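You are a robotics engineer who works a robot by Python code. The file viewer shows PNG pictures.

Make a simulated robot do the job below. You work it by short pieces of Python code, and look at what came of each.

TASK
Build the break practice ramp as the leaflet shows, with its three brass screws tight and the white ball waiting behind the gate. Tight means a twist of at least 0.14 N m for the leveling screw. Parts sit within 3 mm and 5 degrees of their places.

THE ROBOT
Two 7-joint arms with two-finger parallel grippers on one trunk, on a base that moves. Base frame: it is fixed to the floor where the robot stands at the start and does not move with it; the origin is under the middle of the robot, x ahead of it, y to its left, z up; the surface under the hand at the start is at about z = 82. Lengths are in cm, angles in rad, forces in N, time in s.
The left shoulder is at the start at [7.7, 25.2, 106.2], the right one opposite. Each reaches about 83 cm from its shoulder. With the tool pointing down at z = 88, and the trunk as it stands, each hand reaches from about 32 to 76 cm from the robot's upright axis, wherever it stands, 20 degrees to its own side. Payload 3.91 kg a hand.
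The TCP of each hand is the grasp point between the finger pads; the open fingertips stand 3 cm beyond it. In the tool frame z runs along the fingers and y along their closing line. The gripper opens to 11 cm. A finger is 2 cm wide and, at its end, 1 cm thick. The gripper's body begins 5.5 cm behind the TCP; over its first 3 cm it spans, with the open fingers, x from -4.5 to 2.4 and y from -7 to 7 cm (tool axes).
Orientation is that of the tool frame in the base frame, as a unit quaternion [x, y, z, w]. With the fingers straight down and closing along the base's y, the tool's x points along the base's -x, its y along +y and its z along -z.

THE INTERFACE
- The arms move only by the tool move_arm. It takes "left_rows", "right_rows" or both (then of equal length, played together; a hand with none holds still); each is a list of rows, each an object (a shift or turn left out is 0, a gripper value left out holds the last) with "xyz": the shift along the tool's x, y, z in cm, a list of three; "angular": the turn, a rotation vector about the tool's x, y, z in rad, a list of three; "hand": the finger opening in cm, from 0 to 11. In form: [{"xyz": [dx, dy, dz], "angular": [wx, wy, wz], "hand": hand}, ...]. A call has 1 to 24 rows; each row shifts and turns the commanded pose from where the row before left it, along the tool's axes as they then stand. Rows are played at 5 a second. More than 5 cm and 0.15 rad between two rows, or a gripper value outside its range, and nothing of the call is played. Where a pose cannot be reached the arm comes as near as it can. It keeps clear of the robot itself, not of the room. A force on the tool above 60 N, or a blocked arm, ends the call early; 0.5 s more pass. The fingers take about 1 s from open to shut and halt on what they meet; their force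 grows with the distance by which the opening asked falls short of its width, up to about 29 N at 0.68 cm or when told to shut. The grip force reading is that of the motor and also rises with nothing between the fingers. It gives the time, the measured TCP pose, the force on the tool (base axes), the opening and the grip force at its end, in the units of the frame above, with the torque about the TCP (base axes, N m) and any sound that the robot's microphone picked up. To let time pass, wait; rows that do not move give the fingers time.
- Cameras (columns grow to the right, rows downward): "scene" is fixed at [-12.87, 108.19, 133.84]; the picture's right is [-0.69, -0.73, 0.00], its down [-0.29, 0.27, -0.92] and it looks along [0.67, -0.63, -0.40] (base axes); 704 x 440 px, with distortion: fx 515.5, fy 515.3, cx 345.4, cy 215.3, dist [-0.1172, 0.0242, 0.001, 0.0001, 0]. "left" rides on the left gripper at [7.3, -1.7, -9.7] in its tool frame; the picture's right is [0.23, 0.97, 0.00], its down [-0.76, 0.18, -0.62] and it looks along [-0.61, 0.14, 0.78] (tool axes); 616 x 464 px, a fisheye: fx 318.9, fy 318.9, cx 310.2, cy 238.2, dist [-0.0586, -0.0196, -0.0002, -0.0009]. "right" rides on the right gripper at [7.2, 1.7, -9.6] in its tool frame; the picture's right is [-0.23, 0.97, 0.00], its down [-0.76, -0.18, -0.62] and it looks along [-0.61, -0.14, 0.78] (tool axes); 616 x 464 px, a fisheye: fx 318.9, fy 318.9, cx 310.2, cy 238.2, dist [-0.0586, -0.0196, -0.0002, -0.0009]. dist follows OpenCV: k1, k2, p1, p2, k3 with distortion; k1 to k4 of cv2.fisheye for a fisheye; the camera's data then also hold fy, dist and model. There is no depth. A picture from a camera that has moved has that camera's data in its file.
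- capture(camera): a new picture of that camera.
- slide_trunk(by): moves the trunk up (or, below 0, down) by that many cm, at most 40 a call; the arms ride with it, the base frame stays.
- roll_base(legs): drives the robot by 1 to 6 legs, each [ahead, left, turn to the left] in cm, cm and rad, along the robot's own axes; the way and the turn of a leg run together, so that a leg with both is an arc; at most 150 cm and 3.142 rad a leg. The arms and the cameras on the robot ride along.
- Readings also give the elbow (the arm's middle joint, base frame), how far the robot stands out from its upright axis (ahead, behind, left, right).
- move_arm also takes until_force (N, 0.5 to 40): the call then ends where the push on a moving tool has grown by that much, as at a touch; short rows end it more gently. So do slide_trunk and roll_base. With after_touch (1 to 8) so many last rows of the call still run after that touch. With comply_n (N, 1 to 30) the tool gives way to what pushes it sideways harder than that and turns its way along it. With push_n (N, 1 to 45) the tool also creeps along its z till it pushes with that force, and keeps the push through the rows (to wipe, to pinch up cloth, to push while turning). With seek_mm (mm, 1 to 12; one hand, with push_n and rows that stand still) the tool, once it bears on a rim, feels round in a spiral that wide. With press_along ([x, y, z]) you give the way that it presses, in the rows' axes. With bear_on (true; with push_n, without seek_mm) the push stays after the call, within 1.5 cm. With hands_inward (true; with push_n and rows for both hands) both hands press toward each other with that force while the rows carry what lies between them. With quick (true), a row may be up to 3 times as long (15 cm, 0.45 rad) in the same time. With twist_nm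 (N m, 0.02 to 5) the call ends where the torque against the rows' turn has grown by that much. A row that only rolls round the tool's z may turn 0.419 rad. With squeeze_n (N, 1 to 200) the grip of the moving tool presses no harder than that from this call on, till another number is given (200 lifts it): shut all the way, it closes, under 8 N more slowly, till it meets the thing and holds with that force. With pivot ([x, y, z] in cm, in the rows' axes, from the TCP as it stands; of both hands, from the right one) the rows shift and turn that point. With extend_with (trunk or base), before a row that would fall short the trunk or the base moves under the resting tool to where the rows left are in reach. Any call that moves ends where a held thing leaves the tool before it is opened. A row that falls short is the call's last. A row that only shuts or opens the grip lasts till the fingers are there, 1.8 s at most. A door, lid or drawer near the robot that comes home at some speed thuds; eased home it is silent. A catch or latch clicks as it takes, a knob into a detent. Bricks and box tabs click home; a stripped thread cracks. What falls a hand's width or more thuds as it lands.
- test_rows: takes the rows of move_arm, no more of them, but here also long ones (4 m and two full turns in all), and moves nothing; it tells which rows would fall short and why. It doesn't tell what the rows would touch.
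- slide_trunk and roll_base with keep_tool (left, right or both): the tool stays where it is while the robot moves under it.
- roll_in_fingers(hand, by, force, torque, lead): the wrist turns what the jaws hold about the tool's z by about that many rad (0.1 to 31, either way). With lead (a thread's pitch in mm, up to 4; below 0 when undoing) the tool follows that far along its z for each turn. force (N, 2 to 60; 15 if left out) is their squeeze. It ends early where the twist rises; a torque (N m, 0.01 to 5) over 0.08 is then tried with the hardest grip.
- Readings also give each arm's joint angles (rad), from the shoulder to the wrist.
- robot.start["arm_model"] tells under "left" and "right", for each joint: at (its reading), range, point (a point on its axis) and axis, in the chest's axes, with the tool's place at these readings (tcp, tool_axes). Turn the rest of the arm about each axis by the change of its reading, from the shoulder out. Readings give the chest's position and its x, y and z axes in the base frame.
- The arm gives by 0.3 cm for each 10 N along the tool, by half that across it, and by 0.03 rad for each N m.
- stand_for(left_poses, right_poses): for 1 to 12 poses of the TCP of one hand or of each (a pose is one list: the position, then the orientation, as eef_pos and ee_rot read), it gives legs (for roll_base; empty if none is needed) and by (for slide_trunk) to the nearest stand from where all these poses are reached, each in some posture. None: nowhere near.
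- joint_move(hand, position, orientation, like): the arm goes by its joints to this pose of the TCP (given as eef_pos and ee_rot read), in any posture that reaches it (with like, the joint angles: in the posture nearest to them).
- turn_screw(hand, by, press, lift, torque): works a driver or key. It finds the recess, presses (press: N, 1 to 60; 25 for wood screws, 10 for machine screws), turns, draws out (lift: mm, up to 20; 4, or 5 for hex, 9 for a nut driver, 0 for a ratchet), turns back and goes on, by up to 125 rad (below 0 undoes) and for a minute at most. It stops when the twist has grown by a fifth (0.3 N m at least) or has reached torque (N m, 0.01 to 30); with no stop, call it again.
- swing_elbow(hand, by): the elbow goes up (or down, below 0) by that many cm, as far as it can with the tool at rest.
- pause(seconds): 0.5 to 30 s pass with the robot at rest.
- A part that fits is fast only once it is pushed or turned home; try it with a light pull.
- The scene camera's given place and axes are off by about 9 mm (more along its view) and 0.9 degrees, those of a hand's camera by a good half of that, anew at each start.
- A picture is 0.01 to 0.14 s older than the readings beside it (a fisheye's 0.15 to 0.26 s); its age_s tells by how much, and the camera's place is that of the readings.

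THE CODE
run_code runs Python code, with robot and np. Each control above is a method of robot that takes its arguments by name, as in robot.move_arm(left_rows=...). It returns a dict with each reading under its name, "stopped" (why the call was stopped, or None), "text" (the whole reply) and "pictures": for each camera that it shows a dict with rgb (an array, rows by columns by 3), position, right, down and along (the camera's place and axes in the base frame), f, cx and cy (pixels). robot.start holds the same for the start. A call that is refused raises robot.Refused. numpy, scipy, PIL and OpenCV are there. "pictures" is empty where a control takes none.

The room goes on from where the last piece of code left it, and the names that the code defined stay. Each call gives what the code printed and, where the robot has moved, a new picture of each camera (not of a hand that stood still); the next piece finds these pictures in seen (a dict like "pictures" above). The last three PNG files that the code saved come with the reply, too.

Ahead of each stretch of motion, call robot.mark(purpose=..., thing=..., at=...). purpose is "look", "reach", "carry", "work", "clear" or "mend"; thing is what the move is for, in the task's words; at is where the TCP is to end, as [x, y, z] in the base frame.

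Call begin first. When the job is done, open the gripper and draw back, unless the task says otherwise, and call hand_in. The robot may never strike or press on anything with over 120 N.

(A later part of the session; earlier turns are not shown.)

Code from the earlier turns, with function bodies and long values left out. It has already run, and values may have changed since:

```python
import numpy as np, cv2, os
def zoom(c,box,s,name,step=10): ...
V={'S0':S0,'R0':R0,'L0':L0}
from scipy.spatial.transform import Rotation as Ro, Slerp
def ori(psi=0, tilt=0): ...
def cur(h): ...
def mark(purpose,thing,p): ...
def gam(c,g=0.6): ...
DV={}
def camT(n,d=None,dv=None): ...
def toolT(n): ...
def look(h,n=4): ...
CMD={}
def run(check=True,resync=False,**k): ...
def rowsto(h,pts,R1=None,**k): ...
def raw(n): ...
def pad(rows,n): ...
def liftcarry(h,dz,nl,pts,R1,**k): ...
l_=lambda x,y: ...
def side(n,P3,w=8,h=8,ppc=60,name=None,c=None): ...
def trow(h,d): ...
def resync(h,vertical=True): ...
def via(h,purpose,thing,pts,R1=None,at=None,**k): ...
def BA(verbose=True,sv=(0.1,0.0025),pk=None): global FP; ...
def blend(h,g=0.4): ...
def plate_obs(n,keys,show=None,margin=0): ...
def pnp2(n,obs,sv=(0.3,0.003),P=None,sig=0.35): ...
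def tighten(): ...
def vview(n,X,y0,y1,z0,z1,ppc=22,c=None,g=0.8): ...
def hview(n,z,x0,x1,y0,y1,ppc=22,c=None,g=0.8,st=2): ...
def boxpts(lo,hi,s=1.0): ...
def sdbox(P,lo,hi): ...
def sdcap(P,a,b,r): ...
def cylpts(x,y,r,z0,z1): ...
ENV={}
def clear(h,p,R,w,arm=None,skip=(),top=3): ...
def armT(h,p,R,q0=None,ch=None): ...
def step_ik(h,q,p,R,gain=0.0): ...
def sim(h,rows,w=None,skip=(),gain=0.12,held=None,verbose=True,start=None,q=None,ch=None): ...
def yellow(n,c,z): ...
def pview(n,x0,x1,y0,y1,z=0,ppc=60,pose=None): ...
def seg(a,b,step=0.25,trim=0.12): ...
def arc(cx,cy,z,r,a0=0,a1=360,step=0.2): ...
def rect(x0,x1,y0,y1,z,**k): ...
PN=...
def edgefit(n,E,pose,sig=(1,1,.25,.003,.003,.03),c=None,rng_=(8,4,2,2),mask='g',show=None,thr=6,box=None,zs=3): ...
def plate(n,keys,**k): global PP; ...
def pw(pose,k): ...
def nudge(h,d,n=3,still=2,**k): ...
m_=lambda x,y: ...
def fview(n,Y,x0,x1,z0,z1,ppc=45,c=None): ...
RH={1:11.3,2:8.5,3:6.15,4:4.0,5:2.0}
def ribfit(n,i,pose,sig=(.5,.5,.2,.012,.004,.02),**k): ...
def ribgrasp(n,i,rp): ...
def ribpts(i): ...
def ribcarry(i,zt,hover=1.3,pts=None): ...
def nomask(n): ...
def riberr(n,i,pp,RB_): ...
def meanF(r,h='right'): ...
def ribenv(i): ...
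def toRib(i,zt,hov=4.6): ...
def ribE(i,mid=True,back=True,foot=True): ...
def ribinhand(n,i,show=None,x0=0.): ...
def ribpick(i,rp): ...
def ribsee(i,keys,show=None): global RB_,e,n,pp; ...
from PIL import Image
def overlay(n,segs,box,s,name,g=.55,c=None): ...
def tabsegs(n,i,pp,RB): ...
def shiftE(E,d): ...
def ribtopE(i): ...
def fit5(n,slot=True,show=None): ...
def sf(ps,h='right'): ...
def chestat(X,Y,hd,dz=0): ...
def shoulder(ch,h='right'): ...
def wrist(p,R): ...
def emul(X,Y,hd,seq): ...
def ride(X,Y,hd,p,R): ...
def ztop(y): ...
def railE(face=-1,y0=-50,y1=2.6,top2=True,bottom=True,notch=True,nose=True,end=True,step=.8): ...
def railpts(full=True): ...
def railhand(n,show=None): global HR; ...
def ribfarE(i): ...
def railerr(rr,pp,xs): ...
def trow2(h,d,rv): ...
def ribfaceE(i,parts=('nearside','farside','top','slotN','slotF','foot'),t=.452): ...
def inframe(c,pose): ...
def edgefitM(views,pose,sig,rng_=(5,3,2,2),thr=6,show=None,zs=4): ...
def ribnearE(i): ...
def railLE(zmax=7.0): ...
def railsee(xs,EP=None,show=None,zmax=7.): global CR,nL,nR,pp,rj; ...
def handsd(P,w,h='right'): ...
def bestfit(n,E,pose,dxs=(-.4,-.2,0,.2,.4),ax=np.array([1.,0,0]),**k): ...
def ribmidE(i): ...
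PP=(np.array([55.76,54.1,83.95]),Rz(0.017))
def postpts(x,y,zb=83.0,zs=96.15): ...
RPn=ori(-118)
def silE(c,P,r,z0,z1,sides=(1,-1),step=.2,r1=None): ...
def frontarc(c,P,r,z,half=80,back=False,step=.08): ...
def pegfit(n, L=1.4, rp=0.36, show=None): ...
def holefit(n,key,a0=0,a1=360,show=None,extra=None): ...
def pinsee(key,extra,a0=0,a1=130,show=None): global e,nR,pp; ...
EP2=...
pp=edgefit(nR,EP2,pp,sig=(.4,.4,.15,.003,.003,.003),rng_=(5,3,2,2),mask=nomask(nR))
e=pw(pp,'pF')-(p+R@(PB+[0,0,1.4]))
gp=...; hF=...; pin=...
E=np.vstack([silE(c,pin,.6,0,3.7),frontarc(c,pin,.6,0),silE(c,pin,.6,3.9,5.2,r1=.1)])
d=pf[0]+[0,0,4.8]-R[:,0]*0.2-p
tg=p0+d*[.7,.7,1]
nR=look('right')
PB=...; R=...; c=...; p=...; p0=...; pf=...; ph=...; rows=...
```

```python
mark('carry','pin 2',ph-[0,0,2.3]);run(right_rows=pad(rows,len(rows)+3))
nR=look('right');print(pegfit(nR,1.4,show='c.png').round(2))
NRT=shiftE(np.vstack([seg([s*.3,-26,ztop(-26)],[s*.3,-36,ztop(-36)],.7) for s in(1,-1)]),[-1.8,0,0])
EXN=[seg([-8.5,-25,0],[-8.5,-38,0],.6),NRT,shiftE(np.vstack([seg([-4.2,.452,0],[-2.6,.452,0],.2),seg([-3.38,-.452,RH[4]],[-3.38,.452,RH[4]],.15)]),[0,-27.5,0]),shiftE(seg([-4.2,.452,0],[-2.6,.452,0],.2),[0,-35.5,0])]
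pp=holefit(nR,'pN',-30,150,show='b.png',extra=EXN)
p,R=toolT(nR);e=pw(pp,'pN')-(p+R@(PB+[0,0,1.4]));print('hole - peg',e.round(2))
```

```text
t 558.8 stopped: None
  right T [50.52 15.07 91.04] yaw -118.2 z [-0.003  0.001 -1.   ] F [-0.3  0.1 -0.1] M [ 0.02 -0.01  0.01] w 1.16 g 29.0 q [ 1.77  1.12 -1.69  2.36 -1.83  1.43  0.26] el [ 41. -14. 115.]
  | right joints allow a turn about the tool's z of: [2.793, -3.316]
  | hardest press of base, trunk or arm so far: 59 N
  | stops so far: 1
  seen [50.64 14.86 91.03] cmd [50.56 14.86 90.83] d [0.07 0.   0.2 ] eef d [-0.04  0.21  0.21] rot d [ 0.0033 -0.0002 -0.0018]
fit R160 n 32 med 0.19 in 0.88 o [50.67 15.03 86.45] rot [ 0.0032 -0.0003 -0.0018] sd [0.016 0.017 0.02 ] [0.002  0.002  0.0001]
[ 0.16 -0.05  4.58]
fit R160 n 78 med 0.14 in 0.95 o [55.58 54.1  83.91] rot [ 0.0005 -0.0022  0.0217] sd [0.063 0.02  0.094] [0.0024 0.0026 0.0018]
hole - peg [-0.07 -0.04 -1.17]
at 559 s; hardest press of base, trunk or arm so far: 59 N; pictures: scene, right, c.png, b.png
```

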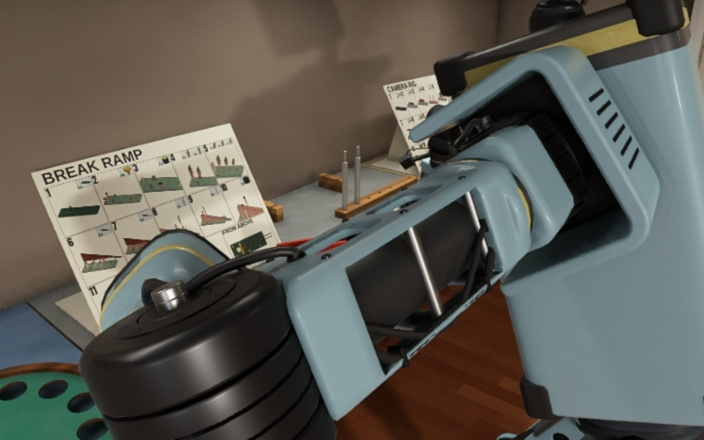

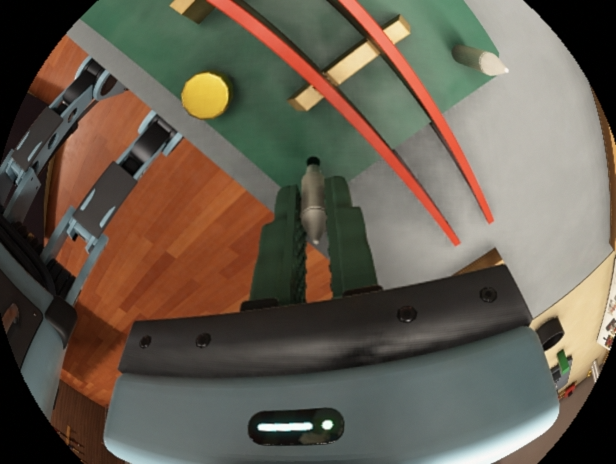

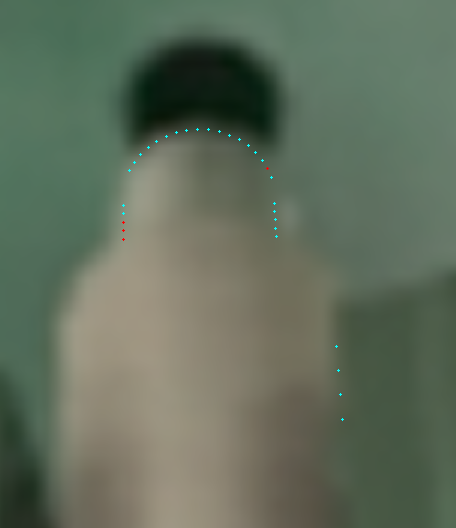

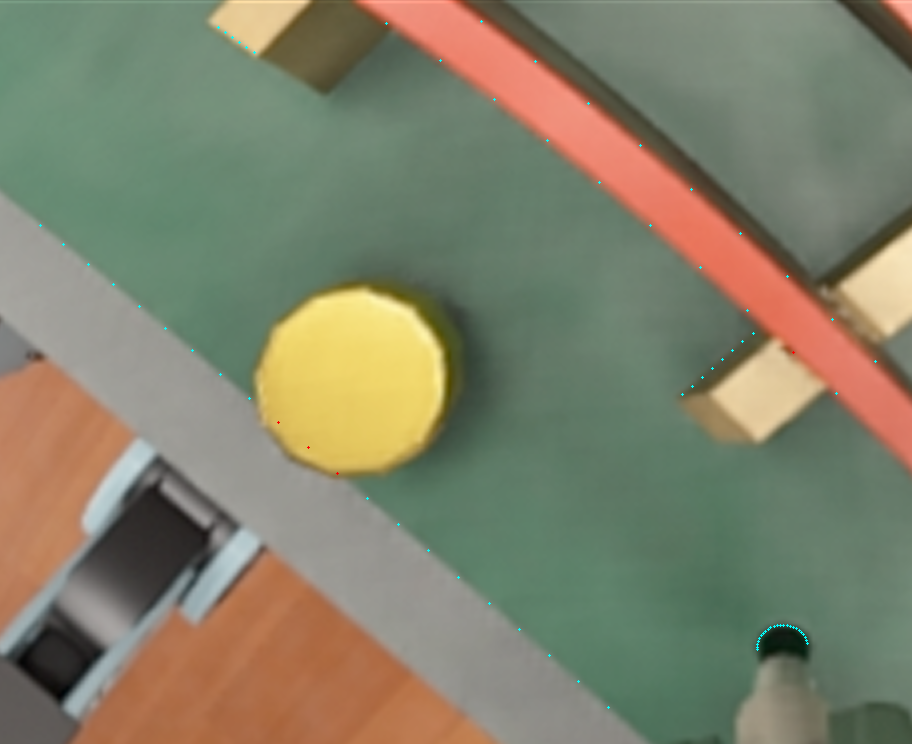

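```python
PB=np.array([0.16,-0.04,4.58]);EXN=[seg([-8.5,-25,0],[-8.5,-31,0],.6),seg([-8.5,-34.5,0],[-8.5,-38,0],.6)]+EXN[1:]
nudge('right',[-0.04,-0.03,-0.98]);pinsee('pN',EXN,20,110)
if np.hypot(e[0],e[1])<0.11:
    rows=[trow('right',[0.5*e[0],0.5*e[1],-0.1])]+[trow('right',[0,0,-0.16])]*16
    r=run(right_rows=rows,until_force=14,check=False)
    nR=look('right');pp=edgefit(nR,np.vstack(EXN+[seg([-6.5,-41.5,0],[-2.6,-41.5,0],.4)[4:],seg([3,-41.5,0],[6,-41.5,0],.4)]),pp,sig=(.4,.4,.15,.003,.003,.003),rng_=(5,3,2,2),mask=nomask(nR))
    p,R=toolT(nR);e=pw(pp,'pN')-(p+R@(PB+[0,0,1.4]));print('hole - peg',e.round(2))
    Image.fromarray(zoom(gam(V[nR],.6),(285,140,345,250),8,None,10)).save('b.png')
```

```text
t 559.9 stopped: None
  right T [50.6  14.72 90.11] yaw -118.2 z [-0.003  0.001 -1.   ] F [-0.5 -0.1 -0.4] M [-0.01  0.01  0.  ] w 1.16 g 29.1 q [ 1.75  1.12 -1.7   2.35 -1.85  1.41  0.26] el [ 41. -14. 115.]
  | right joints allow a turn about the tool's z of: [2.793, -3.316]
  | hardest press of base, trunk or arm so far: 59 N
  | stops so far: 1
  seen [50.44 14.65 90.03] cmd [50.52 14.83 89.85] d [-0.08 -0.17  0.18] eef d [ 0.08 -0.1   0.26] rot d [ 0.0026  0.0004 -0.0046]
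fit R161 n 57 med 0.16 in 0.98 o [55.6  54.12 83.86] rot [ 0.0007 -0.0018  0.0176] sd [0.069 0.019 0.094] [0.0024 0.0026 0.002 ]
hole - peg [ 0.    0.19 -0.22]
at 560 s; hardest press of base, trunk or arm so far: 59 N; pictures: scene, right, a.png
```

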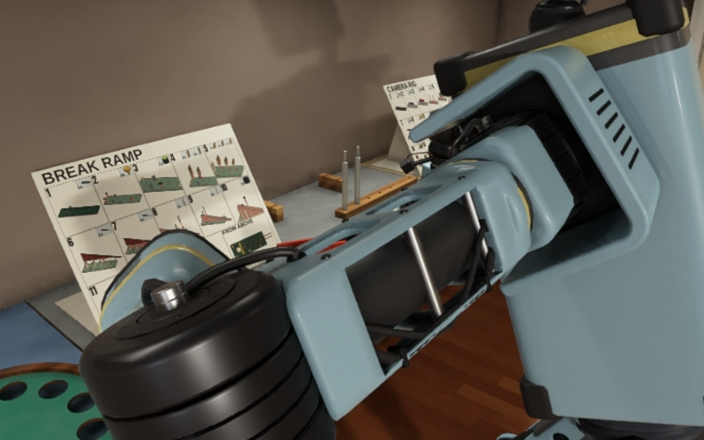

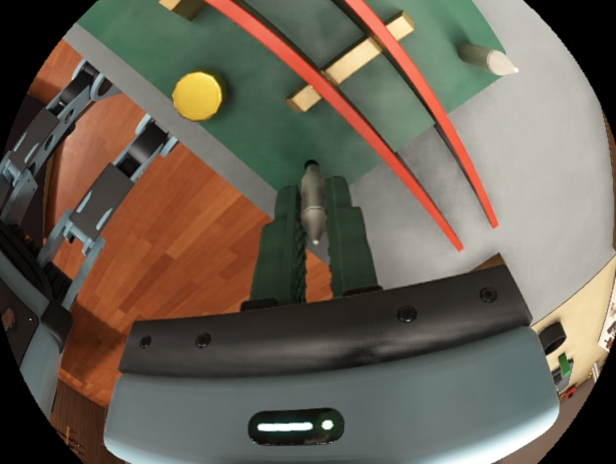

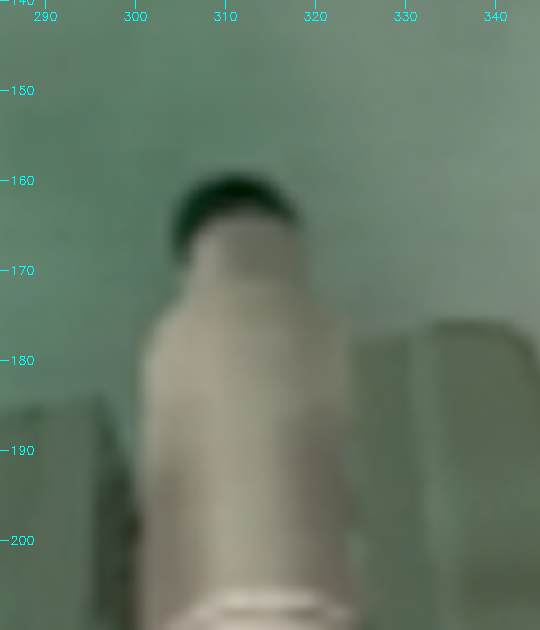

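```python
rows=[trow('right',[0.01,0.12,-0.02]),trow('right',[0,0.02,-0.1])]+[trow('right',[0,0,-0.16])]*16
r=run(right_rows=rows,until_force=14,check=False)
nR=look('right');pp=edgefit(nR,np.vstack(EXN+[seg([-4.8,-41.5,0],[-2.8,-41.5,0],.3),seg([3,-41.5,0],[5,-41.5,0],.4)]),pp,sig=(.4,.4,.15,.003,.003,.003),rng_=(5,3,2,2),mask=nomask(nR))
p,R=toolT(nR);e=pw(pp,'pN')-(p+R@(PB+[0,0,1.4]));print('hole - peg',e.round(2))
Image.fromarray(zoom(gam(V[nR],.6),(285,140,345,250),8,None,10)).save('b.png')
```

```text
t 563.5 stopped: stopped in row 15 (right hand): the force on the tool changed by as much as was asked; the commanded pose now lies on the row's line, as far along as the tool got
  right T [50.51 14.99 88.76] yaw -118.2 z [-0.001  0.002 -1.   ] F [-0.2  0.2  0.3] M [ 0.    0.   -0.02] w 1.16 g 29.2 q [ 1.71  1.11 -1.71  2.34 -1.89  1.39  0.26] el [ 41. -14. 114.]
  | right joints allow a turn about the tool's z of: [2.793, -3.316]
  | hardest press of base, trunk or arm so far: 59 N
  | stops so far: 1
  | stopped in row 15 (right hand): the force on the tool changed by as much as was asked; the commanded pose now lies on the row's line, as far along as the tool got
  seen [50.59 14.87 88.59] cmd [50.53 14.97 87.17] d [ 0.06 -0.1   1.41] eef d [-0.02  0.02  1.59] rot d [ 0.0028  0.0003 -0.0023]
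fit R162 n 57 med 0.24 in 0.98 o [55.69 54.12 83.92] rot [-0.001  -0.0048  0.0183] sd [0.058 0.019 0.087] [0.0023 0.0022 0.0018]
hole - peg [-0.03 -0.03  1.32]
at 563 s; hardest press of base, trunk or arm so far: 59 N; pictures: scene, right, b.png
```

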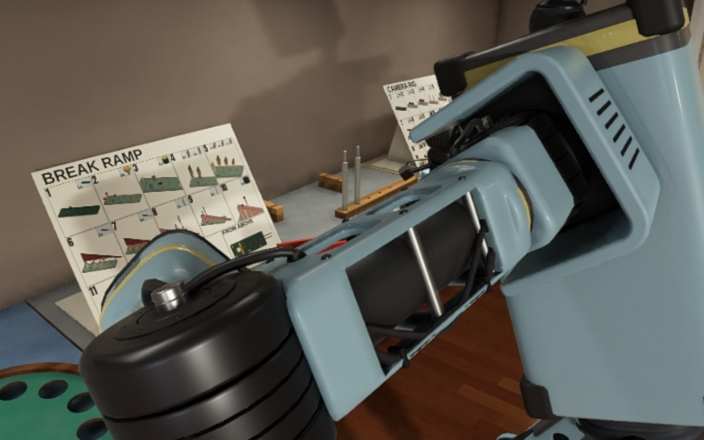

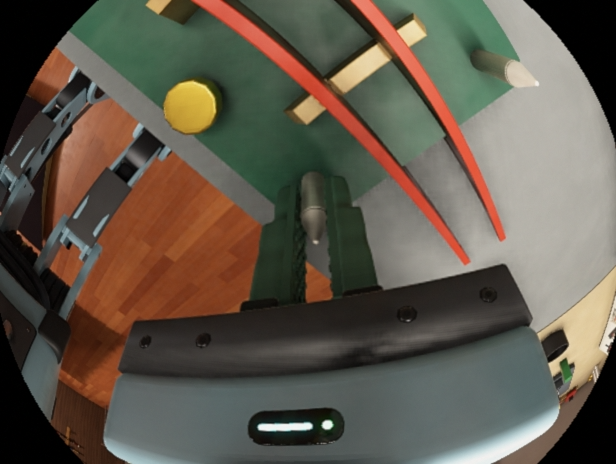

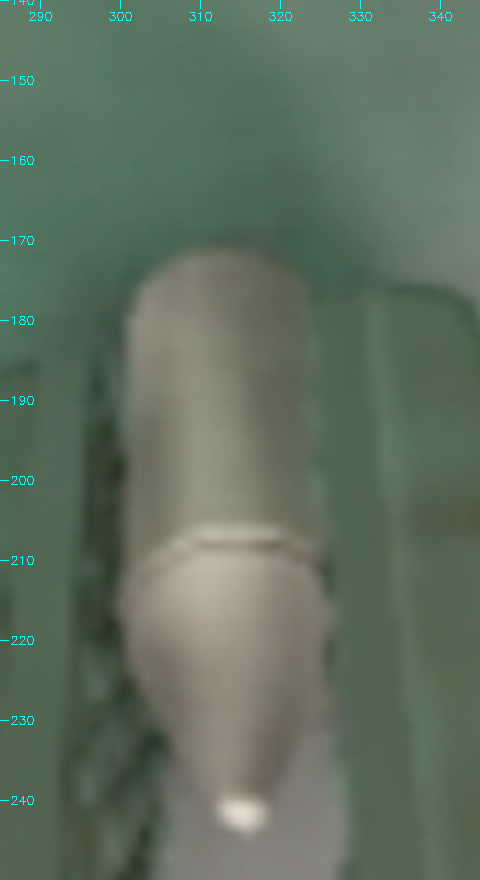

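```python
mark('clear','pin 2',CMD['right'][0]+[0,0,6])
run(right_rows=[{'hand':2.4}],check=False)
hN=pw(PP,'pN');ENV['pinN']=cylpts(hN[0],hN[1],.6,84,89.3)
resync('right',True);p0=CMD['right'][0]
RQ=ori(180);post=np.array([78.05,13.8,83.6]);gp=np.array([post[0]-0.15,post[1],95.5]);hp=np.array([gp[0],gp[1],103.7])
ENV['post1']=postpts(78.05,13.8);ENV['post2']=postpts(78.05,8.65)
rows=rowsto('right',[[p0[0],p0[1],96],[66,14,105.5],hp+[-2,0,1.8],hp],RQ,rad=[3,6,1.5],v=4.2,w=2.8,rr=(0.2,0.9))
sim('right',rows,gain=0)
mark('reach','post 1',gp);run(right_rows=pad(rows,len(rows)+3))
nR=look('right');c=raw(nR)
def postE(c,P,zb=0,z1=12.3,top=True,base=True):
    E=[silE(c,P,.7,zb+.2,z1,step=.3)]
    if base:E.append(frontarc(c,P,.7,zb))
    if top:E+=[silE(c,P,.39,13.6,15.4),arc(0,0,15.55,.39,0,360,.1)]
    return np.vstack(E)
pf=edgefit(nR,postE(c,post),(post,np.eye(3)),sig=(.6,.6,.08,.01,.01,1e-4),rng_=(8,5,3,2,2),mask=nomask(nR),show='a.png',zs=7,thr=3)
p,R=toolT(nR);print('post base in tool',(R.T@(pf[0]-p)).round(2),'at grip',(pf[0]+pf[1]@[0,0,11]-p).round(2))
```

```text
t 564.0 stopped: None
  right T [50.71 15.03 88.65] yaw -118.2 z [-0.003  0.001 -1.   ] F [-0.1 -0.2  0.2] M [ 0.05 -0.01  0.03] w 2.35 g 0.0 q [ 1.71  1.11 -1.71  2.34 -1.89  1.39  0.26] el [ 41. -14. 114.]
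  | right joints allow a turn about the tool's z of: [2.793, -3.316]
  | hardest press of base, trunk or arm so far: 59 N
  | stops so far: 1
  seen [50.52 14.77 88.58] cmd [50.55 14.93 88.67] d [-0.03 -0.16 -0.09] eef d [ 0.16  0.1  -0.02] rot d [ 0.0026  0.0011 -0.0024]
14 rows; clear [(0.8, 'pinN', 0), (1.5, 'rampN', 0), (1.8, 'post1', 13), (2.8, 'R5', 0), (2.8, 'post2', 13), (4.4, 'screws', 0)] q [ 2.01  0.64 -1.54  1.2  -1.55  1.65  0.64] elbow end [ 51.  -2. 120.] min z 114.0
t 567.5 stopped: None
  right T [ 77.95  13.98 103.69] yaw -179.4 z [-0.002 -0.002 -1.   ] F [ 0.5  0.  -0.1] M [ 0.01  0.01 -0.03] w 2.75 g 0.0 q [ 2.01  0.64 -1.53  1.2  -1.55  1.66  0.63] el [ 52.  -2. 120.]
  | right joints allow a turn about the tool's z of: [2.269, -3.491]
  | hardest press of base, trunk or arm so far: 59 N
  | stops so far: 1
  seen [ 77.85  13.86 103.66] cmd [ 77.9  13.8 103.7] d [-0.05  0.06 -0.04] eef d [ 0.05  0.18 -0.01] rot d [0.0001 0.0024 0.0101]
fit R163 n 146 med 0.38 in 0.82 o [77.93 13.84 83.55] rot [ 0.0006 -0.0101 -0.    ] sd [0.029 0.017 0.076] [0.0015 0.0025 0.0001]
post base in tool [1.300e-01 1.000e-02 2.011e+01] at grip [-0.03 -0.02 -9.11]
at 568 s; hardest press of base, trunk or arm so far: 59 N; pictures: scene, right, a.png
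```

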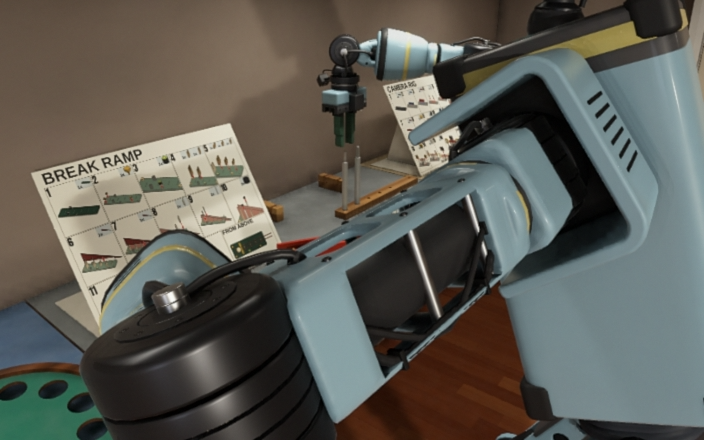

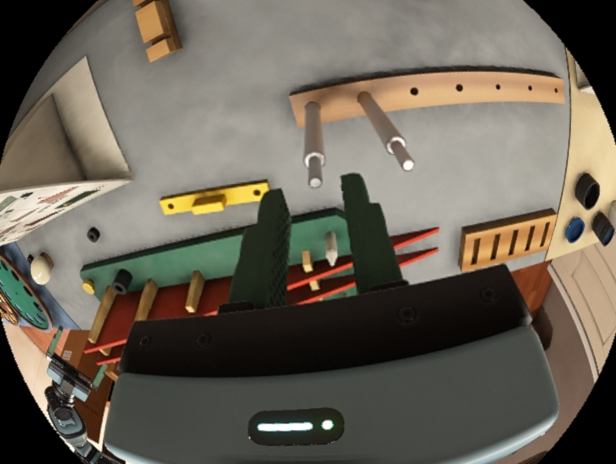

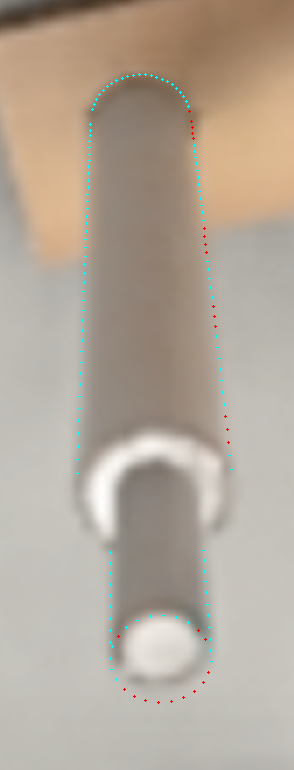

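```python
p0=CMD['right'][0];tg=p0+[-0.02,0,-8.2]
rows=rowsto('right',[tg],None,v=2.0)
r=run(right_rows=rows+[{},{}],check=False)
nR=look('right');p,R=toolT(nR);c=raw(nR)
pf=edgefit(nR,postE(c,post,top=False,z1=12.),(pf[0],np.eye(3)),sig=(.5,.5,.05,.01,.005,1e-4),rng_=(6,4,3,2,2),mask=nomask(nR),show='a.png',zs=6,thr=3)
gq=R.T@(pf[0]+pf[1]@[0,0,11]-p);print('post base in tool',(R.T@(pf[0]-p)).round(2),'at grip',gq.round(2))
Image.fromarray(zoom(gam(V[nR],.6),(270,100,360,300),5,None,10)).save('b.png')
```

```text
t 569.2 stopped: None
  right T [78.01 13.97 95.37] yaw -179.4 z [-0.002 -0.002 -1.   ] F [-0.3  1.2  0.9] M [ 0.01  0.04 -0.01] w 2.75 g 0.0 q [ 1.88  0.64 -1.56  1.21 -1.61  1.52  0.63] el [ 52.  -2. 116.]
  | right joints allow a turn about the tool's z of: [2.269, -3.491]
  | hardest press of base, trunk or arm so far: 59 N
  | stops so far: 1
  seen [77.86 13.91 95.27] cmd [77.88 13.8  95.5 ] d [-0.02  0.11 -0.23] eef d [ 0.13  0.17 -0.13] rot d [-0.0006  0.0017  0.0091]
fit R164 n 102 med 0.26 in 0.95 o [77.92 13.93 83.53] rot [ 0.0012 -0.0044  0.    ] sd [0.024 0.015 0.049] [0.002  0.0045 0.0001]
post base in tool [ 0.08 -0.03 11.74] at grip [ 0.01 -0.02  0.74]
at 569 s; hardest press of base, trunk or arm so far: 59 N; pictures: scene, right, a.png, b.png
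```

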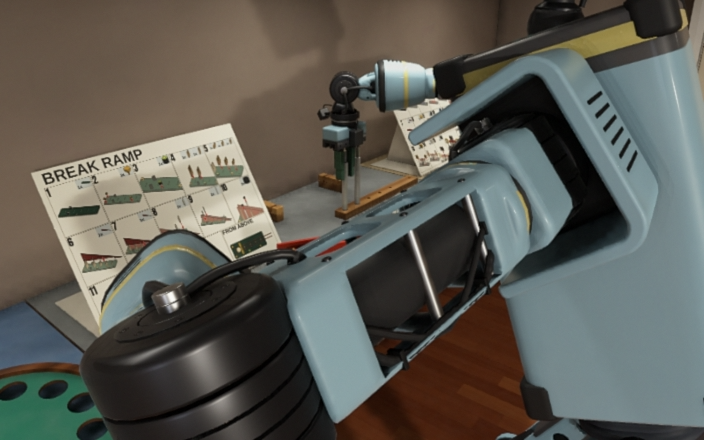

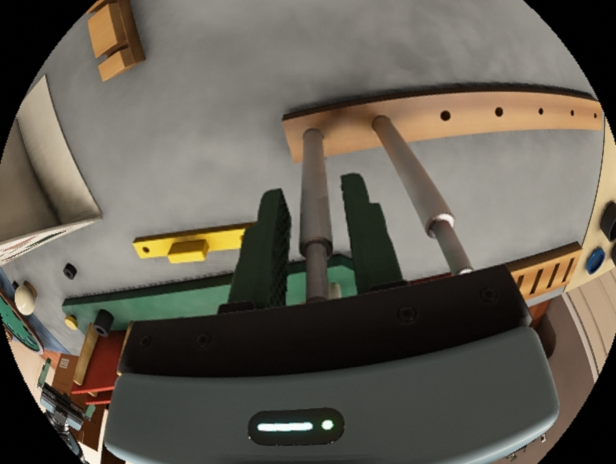

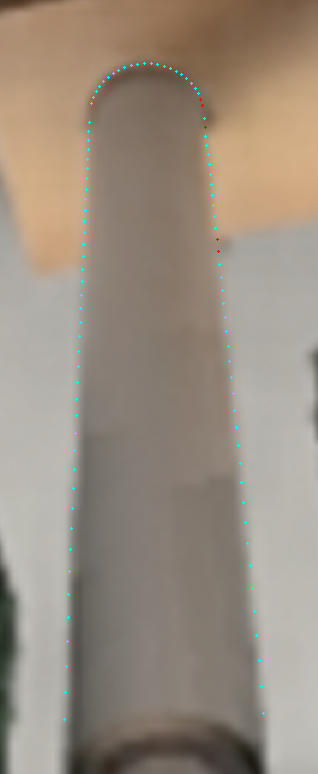

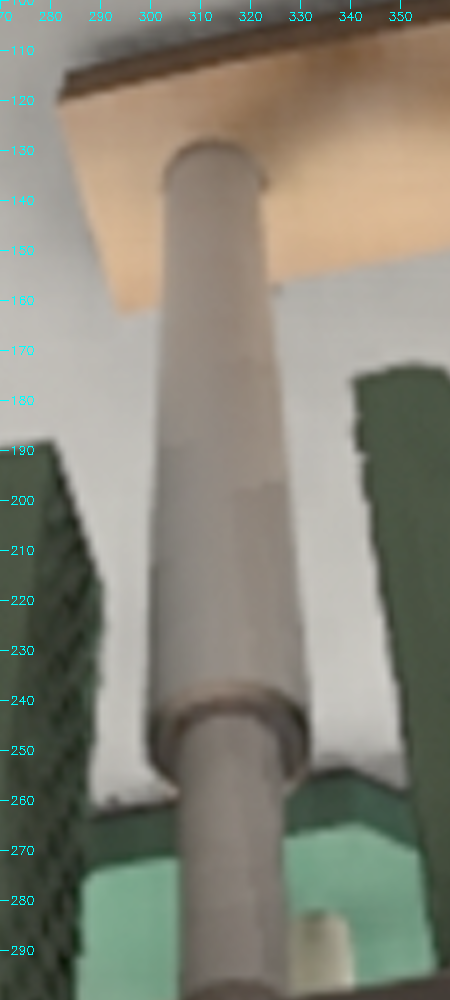

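```python
run(right_rows=[{'hand':0},{}],check=False)
nG=look('right');p,R=toolT(nG);c=raw(nG)
pf=edgefit(nG,postE(c,post,top=False,z1=8.),pf,sig=(.3,.3,.03,.006,.002,1e-4),rng_=(4,3,2,2),mask=nomask(nG),thr=3)
QB=R.T@(pf[0]-p);QA=R.T@pf[1][:,2];print('post section at strip top in tool',QB.round(2),'axis',QA.round(4))
ENV.pop('post1');blend('right',0.4);p0=CMD['right'][0]
kN=pw(PP,'kN');print(kN);BT=QB-QA*1.6;ph=kN+[0,0,1.2]-RQ@BT
rows,ps=liftcarry('right',2.4,3,[[p0[0]-1,p0[1]+1,106],[50,25,106],[ph[0]-.5,ph[1]-4,ph[2]+2.2],ph],RQ,rad=[4,6,2.5],v=4.2)
HP=BT+np.array([QA*z for z in np.arange(0,17,.5)]);sim('right',rows,gain=0,held=HP)
mark('carry','post 1',ph-[0,0,4.2]);run(right_rows=pad(rows,min(24,len(rows)+3)))
nR=look('right');nL=look('left');DV[nL]=DV['L15'].copy()
Image.fromarray(np.hstack([zoom(gam(V[nR],.6),(270,80,360,200),8,None,10),zoom(gam(V[nL],.6),(160,100,250,220),8,None,10)])).save('a.png')
```

```text
t 569.9 stopped: None
  right T [78.01 13.97 95.37] yaw -179.4 z [-0.002 -0.002 -1.   ] F [-0.  -0.3  0.4] M [ 0.01 -0.03  0.01] w 1.32 g 28.9 q [ 1.88  0.64 -1.56  1.21 -1.61  1.52  0.63] el [ 52.  -2. 116.]
  | right joints allow a turn about the tool's z of: [2.269, -3.491]
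  | hardest press of base, trunk or arm so far: 59 N
  | stops so far: 1
  seen [77.86 13.9  95.26] cmd [77.88 13.8  95.5 ] d [-0.02  0.1  -0.24] eef d [ 0.13  0.17 -0.13] rot d [-0.0004  0.0018  0.009 ]
fit R165 n 76 med 0.25 in 0.84 o [77.95 13.89 83.53] rot [ 0.0001 -0.0046  0.    ] sd [0.02  0.016 0.03 ] [0.0031 0.002  0.0001]
post section at strip top in tool [ 0.11  0.   11.73] axis [-6.4e-03  5.0e-04 -1.0e+00]
[50.06283317 48.00227173 86.95      ]
20 rows; clear [(0.1, 'held-strip', 0), (1.7, 'held-socks', 18), (2.1, 'held-R2', 17), (2.1, 'post2', 0), (2.6, 'held-R3', 14), (4.0, 'held-rampN', 19)] q [ 2.02  0.04 -1.56  1.8  -1.5   1.57  1.84] elbow end [ 55.  18. 120.] min z 116.0
t 574.6 stopped: None
  right T [ 49.49  47.99 101.47] yaw 180.0 z [-0.002 -0.002 -1.   ] F [ 0.3  0.2 -1.1] M [ 0.01 -0.02  0.  ] w 1.32 g 29.0 q [ 2.01  0.04 -1.57  1.81 -1.51  1.56  1.84] el [ 55.  18. 121.]
  | right joints allow a turn about the tool's z of: [1.396, -4.712]
  | hardest press of base, trunk or arm so far: 59 N
  | stops so far: 1
  seen [ 49.56  47.86 101.49] cmd [ 49.94  48.01 101.48] d [-0.38 -0.14  0.01] eef d [-0.45 -0.01 -0.01] rot d [-0.0034  0.0022 -0.    ]
at 575 s; hardest press of base, trunk or arm so far: 59 N; pictures: scene, right, a.png
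```

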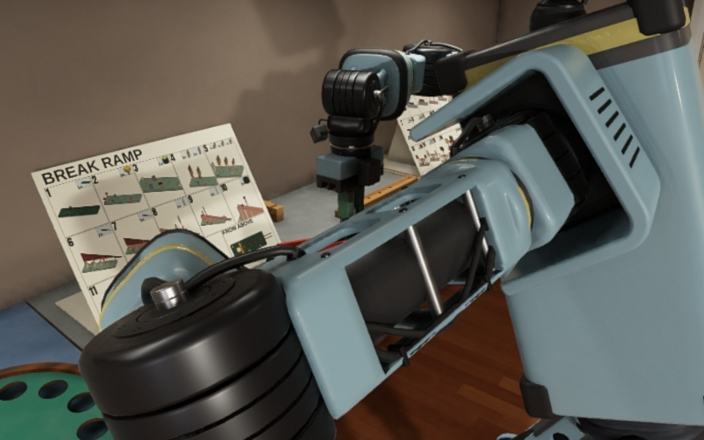

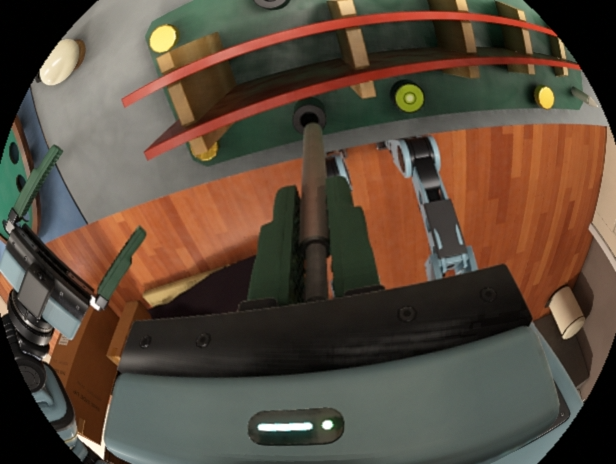

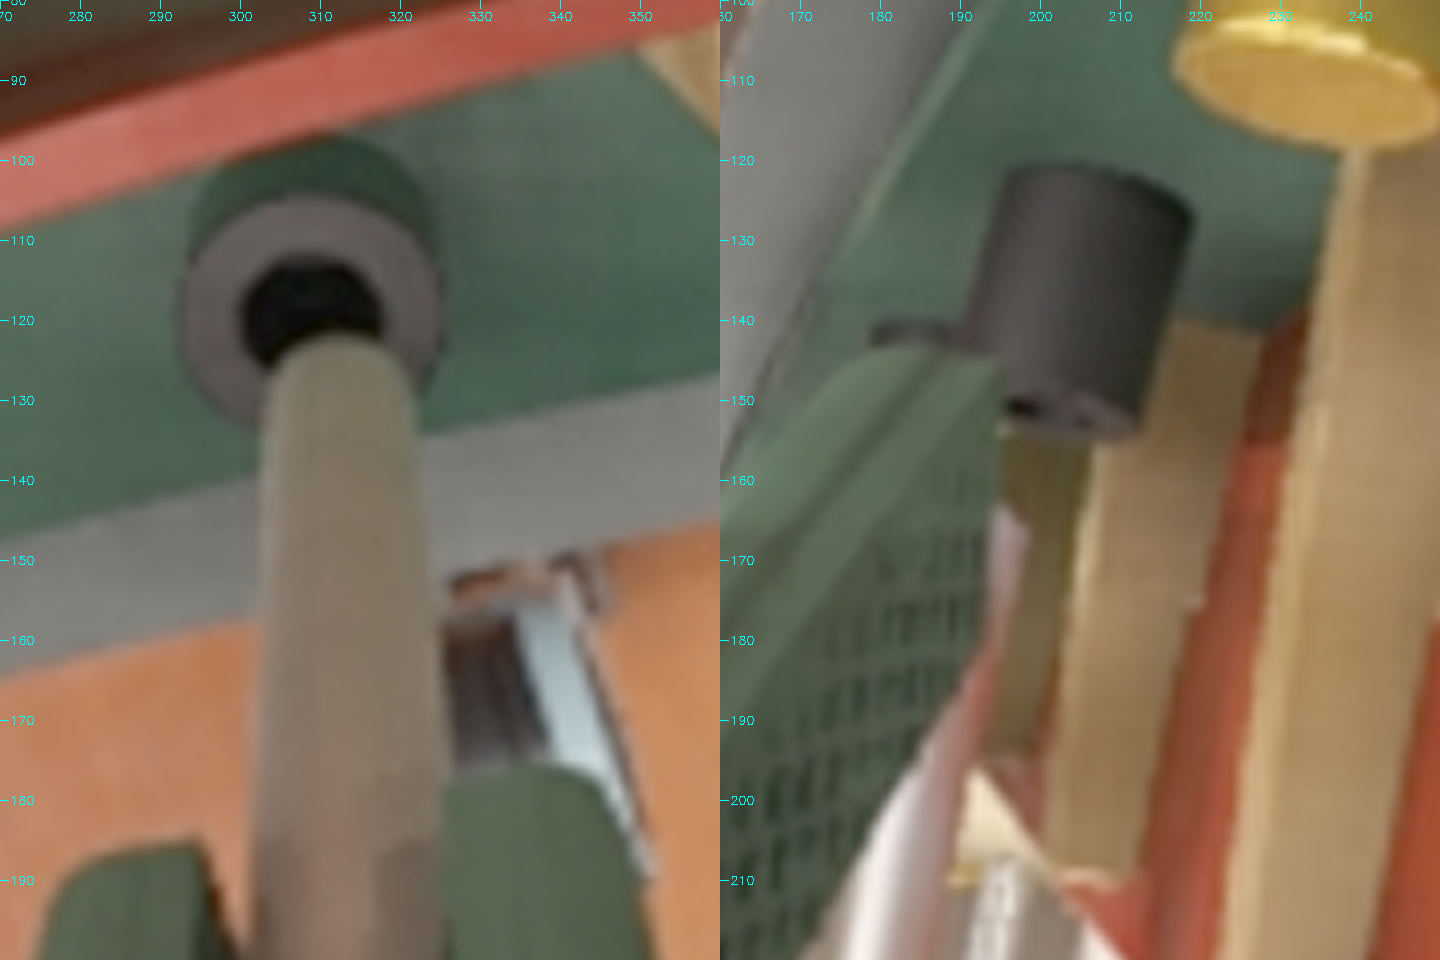

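```python
def posthand(n,show=None):
    global BT
    p,R=toolT(n);c=raw(n);P=p+R@BT;Rv=R@RQ.T@Ro.from_rotvec([0,-0.006,0]).as_matrix()
    E=np.vstack([silE(c,P,.7,.3,8,step=.3),frontarc(c,P,.68,0.03,half=70,step=.06)])
    o=edgefit(n,E,(P,Rv),sig=(.3,.3,.02,.004,.002,1e-4),rng_=(4,3,2,2),mask=nomask(n),thr=3,show=show,zs=7);BT=R.T@(o[0]-p);print('bottom in tool',BT.round(2));return o
def sockfit(n,key,a0,a1,extra,show=None):
    x,y,z=PN[key];E=[arc(x,y,3,.73,a0,a1,.06),arc(x,y,3,1.4,-110,110,.12)]+extra
    return edgefit(n,np.vstack(E),PP,sig=(.5,.5,.15,.003,.003,.004),rng_=(7,4,3,2,2),mask=nomask(n),show=show,zs=4,thr=4)
def railtop(x,y0,y1):return shiftE(np.vstack([seg([s*.3,y0,ztop(y0)],[s*.3,y1,ztop(y1)],.7) for s in(1,-1)]),[x,0,0])
EXK=[seg([-8.5,1,0],[-8.5,-4,0],.6),seg([-8.5,-8,0],[-8.5,-28,0],.8),railtop(-1.8,2.3,-22),railtop(1.8,2.3,-22),shiftE(np.vstack([seg([-3.38,s*.452,RH[2]],[-2.3,s*.452,RH[2]],.2) for s in(1,-1)]+[seg([-1.2,s*.452,RH[2]],[1.2,s*.452,RH[2]],.3) for s in(1,-1)]),[0,-10.5,0])]
po=posthand(nR,'a.png');pp=sockfit(nR,'kN',-100,100,EXK,'b.png');e=pw(pp,'kN')-po[0];print('socket - post',e.round(2))
pL=edgefit(nL,np.vstack([seg([-7.3,6.5,0],[7.3,6.5,0],.6),seg([-8.5,5,0],[-8.5,-20,0],1.),ribfaceE(1,('nearside',))]+[seg([x,2.6,.2],[x,2.6,12.5],.4) for x in(-1.5,2.1)]+[ribfaceE(2,('nearside','topN'))]),PP,sig=(1,1,.5,.02,.02,.02),rng_=(7,5,3,2,2),mask=nomask(nL),c=camT(nL));CL=inframe(camT(nL),pL)
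Pb=pp[1].T@(po[0]-pp[0]);print(Pb.round(2))
overlay(nL,[(shiftE(arc(0,0,0,.7),Pb),(0,255,255)),(shiftE(arc(0,0,0,1.4),PN['kN']),(255,255,0)),(shiftE(silE(CL,Pb,.7,0,8),Pb),(0,255,255))],(160,110,240,220),9,'c.png',c=CL);
```

```text
fit R166 n 77 med 0.25 in 0.92 o [49.56 47.85 88.16] rot [ 0.0001 -0.004  -0.    ] sd [0.017 0.014 0.02 ] [0.0027 0.002  0.0001]
bottom in tool [ 0.03 -0.03 13.33]
fit R166 n 285 med 0.14 in 0.89 o [55.79 54.12 83.93] rot [ 0.0006 -0.0003  0.0166] sd [0.018 0.014 0.041] [0.002  0.0013 0.0008]
socket - post [ 0.53  0.17 -1.23]
fit L167 n 139 med 0.13 in 0.92 o [55.85 54.   83.81] rot [0.0066 0.0054 0.0114] sd [0.032 0.08  0.036] [0.0038 0.0025 0.0026]
[-6.33 -6.16  4.23]
at 575 s; hardest press of base, trunk or arm so far: 59 N; pictures: a.png, b.png, c.png
```

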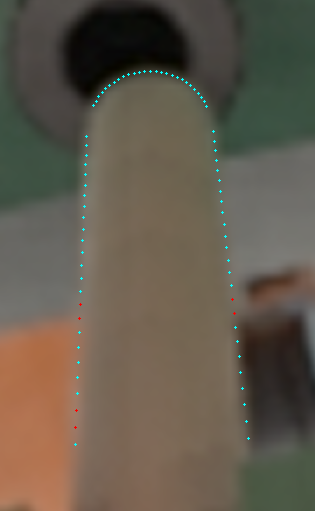

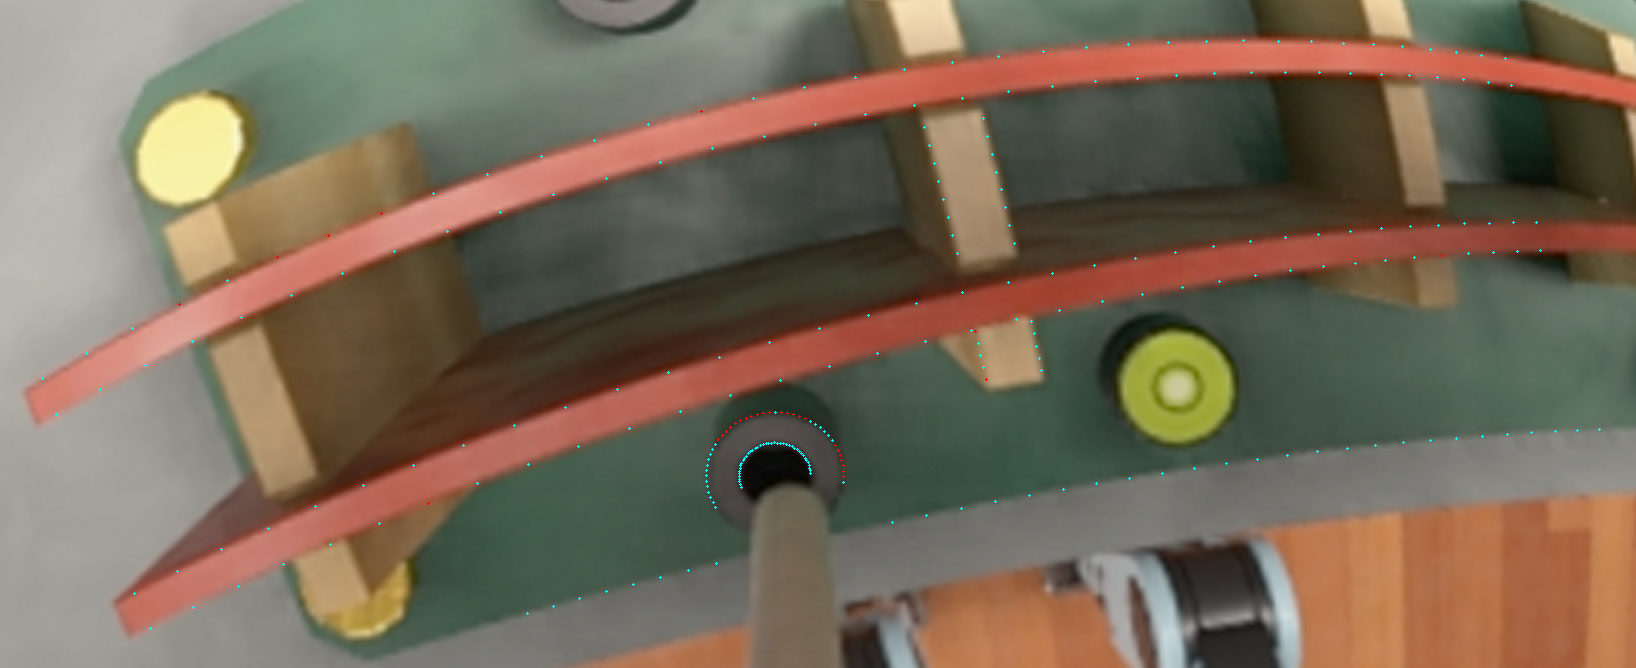

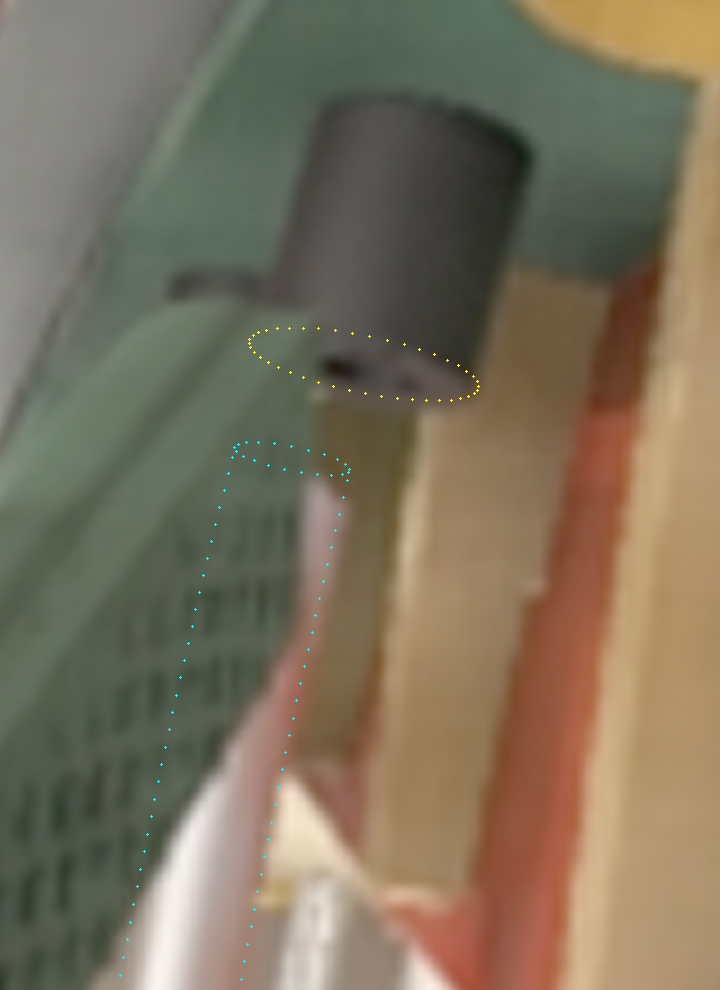

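```python
BT=np.array([0.09,-0.02,13.1])
def postsee(key,extra,a0=-60,a1=60):
    global nR,nL,pp,e
    nR=look('right');nL=look('left');DV[nL]=DV['L15'].copy()
    po=posthand(nR);pp=sockfit(nR,key,a0,a1,extra);e=pw(pp,key)-po[0];print('socket - post',e.round(2))
    Image.fromarray(np.hstack([zoom(gam(V[nR],.6),(280,95,345,165),10,None,10),zoom(gam(V[nL],.6),(180,120,245,190),10,None,10)])).save('a.png');return e
nudge('right',[0.40,0.13,-1.15]);postsee('kN',EXK)
```

```text
t 575.7 stopped: None
  right T [ 50.    48.16 100.46] yaw 180.0 z [-0.002 -0.004 -1.   ] F [ 0.6 -0.5 -0.9] M [-0.03 -0.02 -0.01] w 1.32 g 29.1 q [ 1.99  0.03 -1.58  1.78 -1.52  1.55  1.82] el [ 55.  18. 121.]
  | right joints allow a turn about the tool's z of: [1.222, -4.712]
  | hardest press of base, trunk or arm so far: 59 N
  | stops so far: 1
  seen [ 49.94  48.03 100.45] cmd [ 50.34  48.14 100.33] d [-0.4  -0.11  0.12] eef d [-0.34  0.02  0.13] rot d [-0.0019  0.0046 -0.    ]
fit R168 n 77 med 0.13 in 0.91 o [49.95 48.02 87.35] rot [-0.0003 -0.0014 -0.    ] sd [0.017 0.013 0.02 ] [0.0026 0.002  0.0001]
bottom in tool [ 0.07 -0.02 13.1 ]
fit R168 n 268 med 0.22 in 0.78 o [55.61 54.11 83.89] rot [0.0007 0.0001 0.0165] sd [0.021 0.017 0.044] [0.0022 0.0014 0.0008]
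socket - post [-0.04 -0.01 -0.47]
at 576 s; hardest press of base, trunk or arm so far: 59 N; pictures: scene, right, a.png
```

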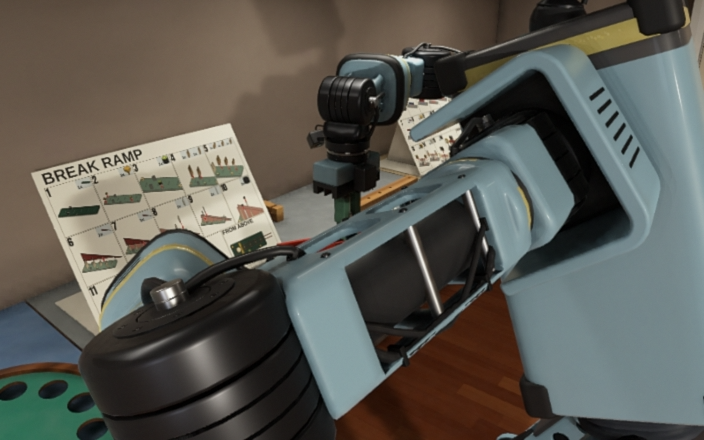

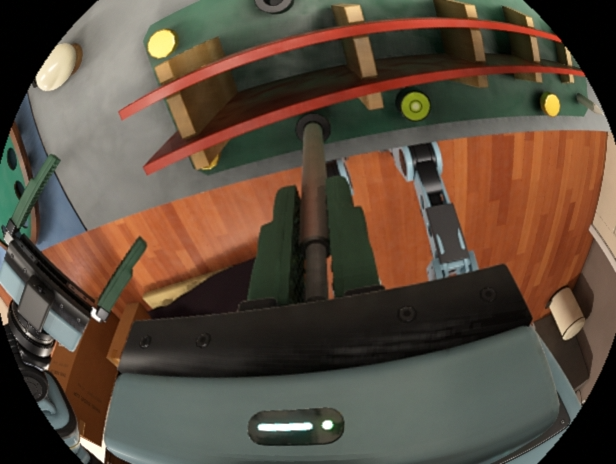

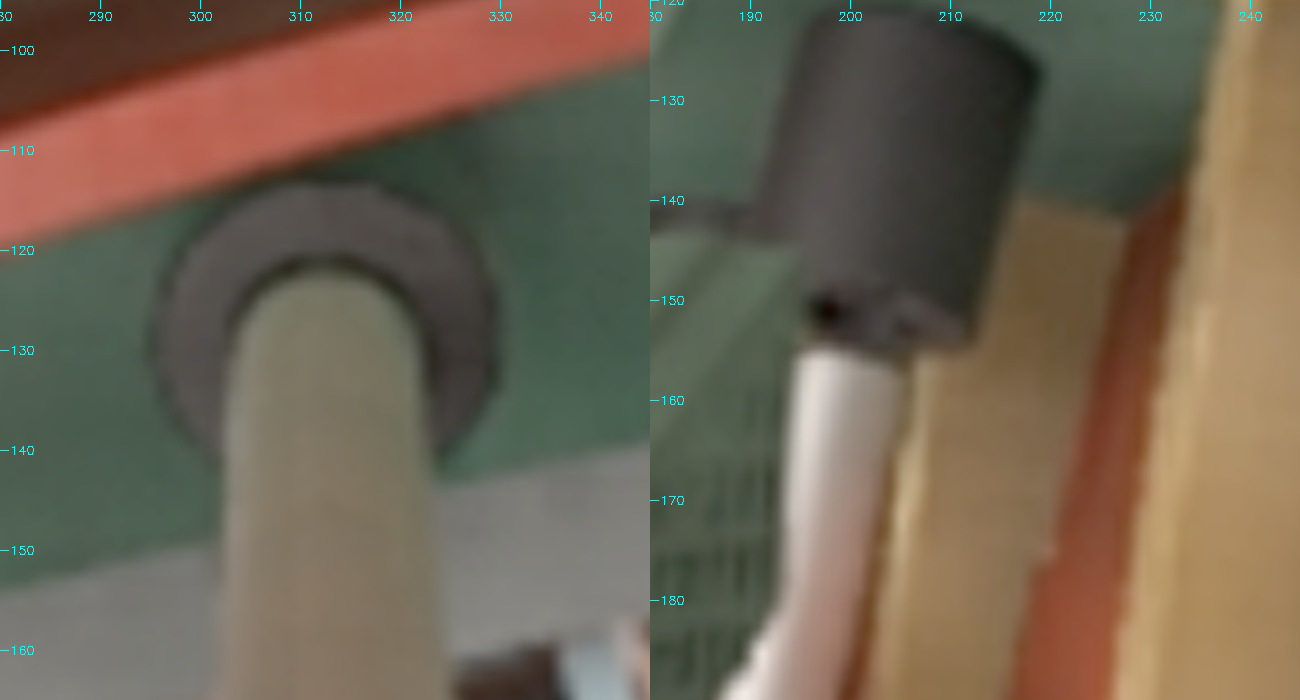

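```python
z0=cur('right')[0][2]
rows=[trow('right',[0,0,-0.15])]*4+[trow('right',[0,0,-0.28])]*19
r=run(right_rows=rows,until_force=9,check=False);print('travel',z0-cur('right')[0][2])
nR=look('right');nL=look('left');DV[nL]=DV['L15'].copy()
Image.fromarray(np.hstack([zoom(gam(V[nR],.6),(270,100,360,260),6,None,10),zoom(gam(V[nL],.6),(160,110,270,270),6,None,10)])).save('a.png')
```

```text
t 580.7 stopped: stopped in row 22 (right hand): the force on the tool changed by as much as was asked; the commanded pose now lies on the row's line, as far along as the tool got
  right T [50.01 48.13 95.64] yaw 179.9 z [-0.006 -0.004 -1.   ] F [-1.9 -1.1  0.5] M [-0.1   0.14 -0.02] w 1.32 g 29.4 q [ 1.92  0.03 -1.66  1.78 -1.61  1.49  1.82] el [ 55.  18. 117.]
  | right joints allow a turn about the tool's z of: [1.222, -4.712]
  | hardest press of base, trunk or arm so far: 59 N
  | stops so far: 1
  | stopped in row 22 (right hand): the force on the tool changed by as much as was asked; the commanded pose now lies on the row's line, as far along as the tool got
  seen [50.05 48.07 95.56] cmd [50.34 48.14 94.41] d [-0.29 -0.06  1.15] eef d [-0.33 -0.01  1.23] rot d [-0.003   0.0063  0.0019]
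travel 4.819999999999993
at 581 s; hardest press of base, trunk or arm so far: 59 N; pictures: scene, right, a.png
```

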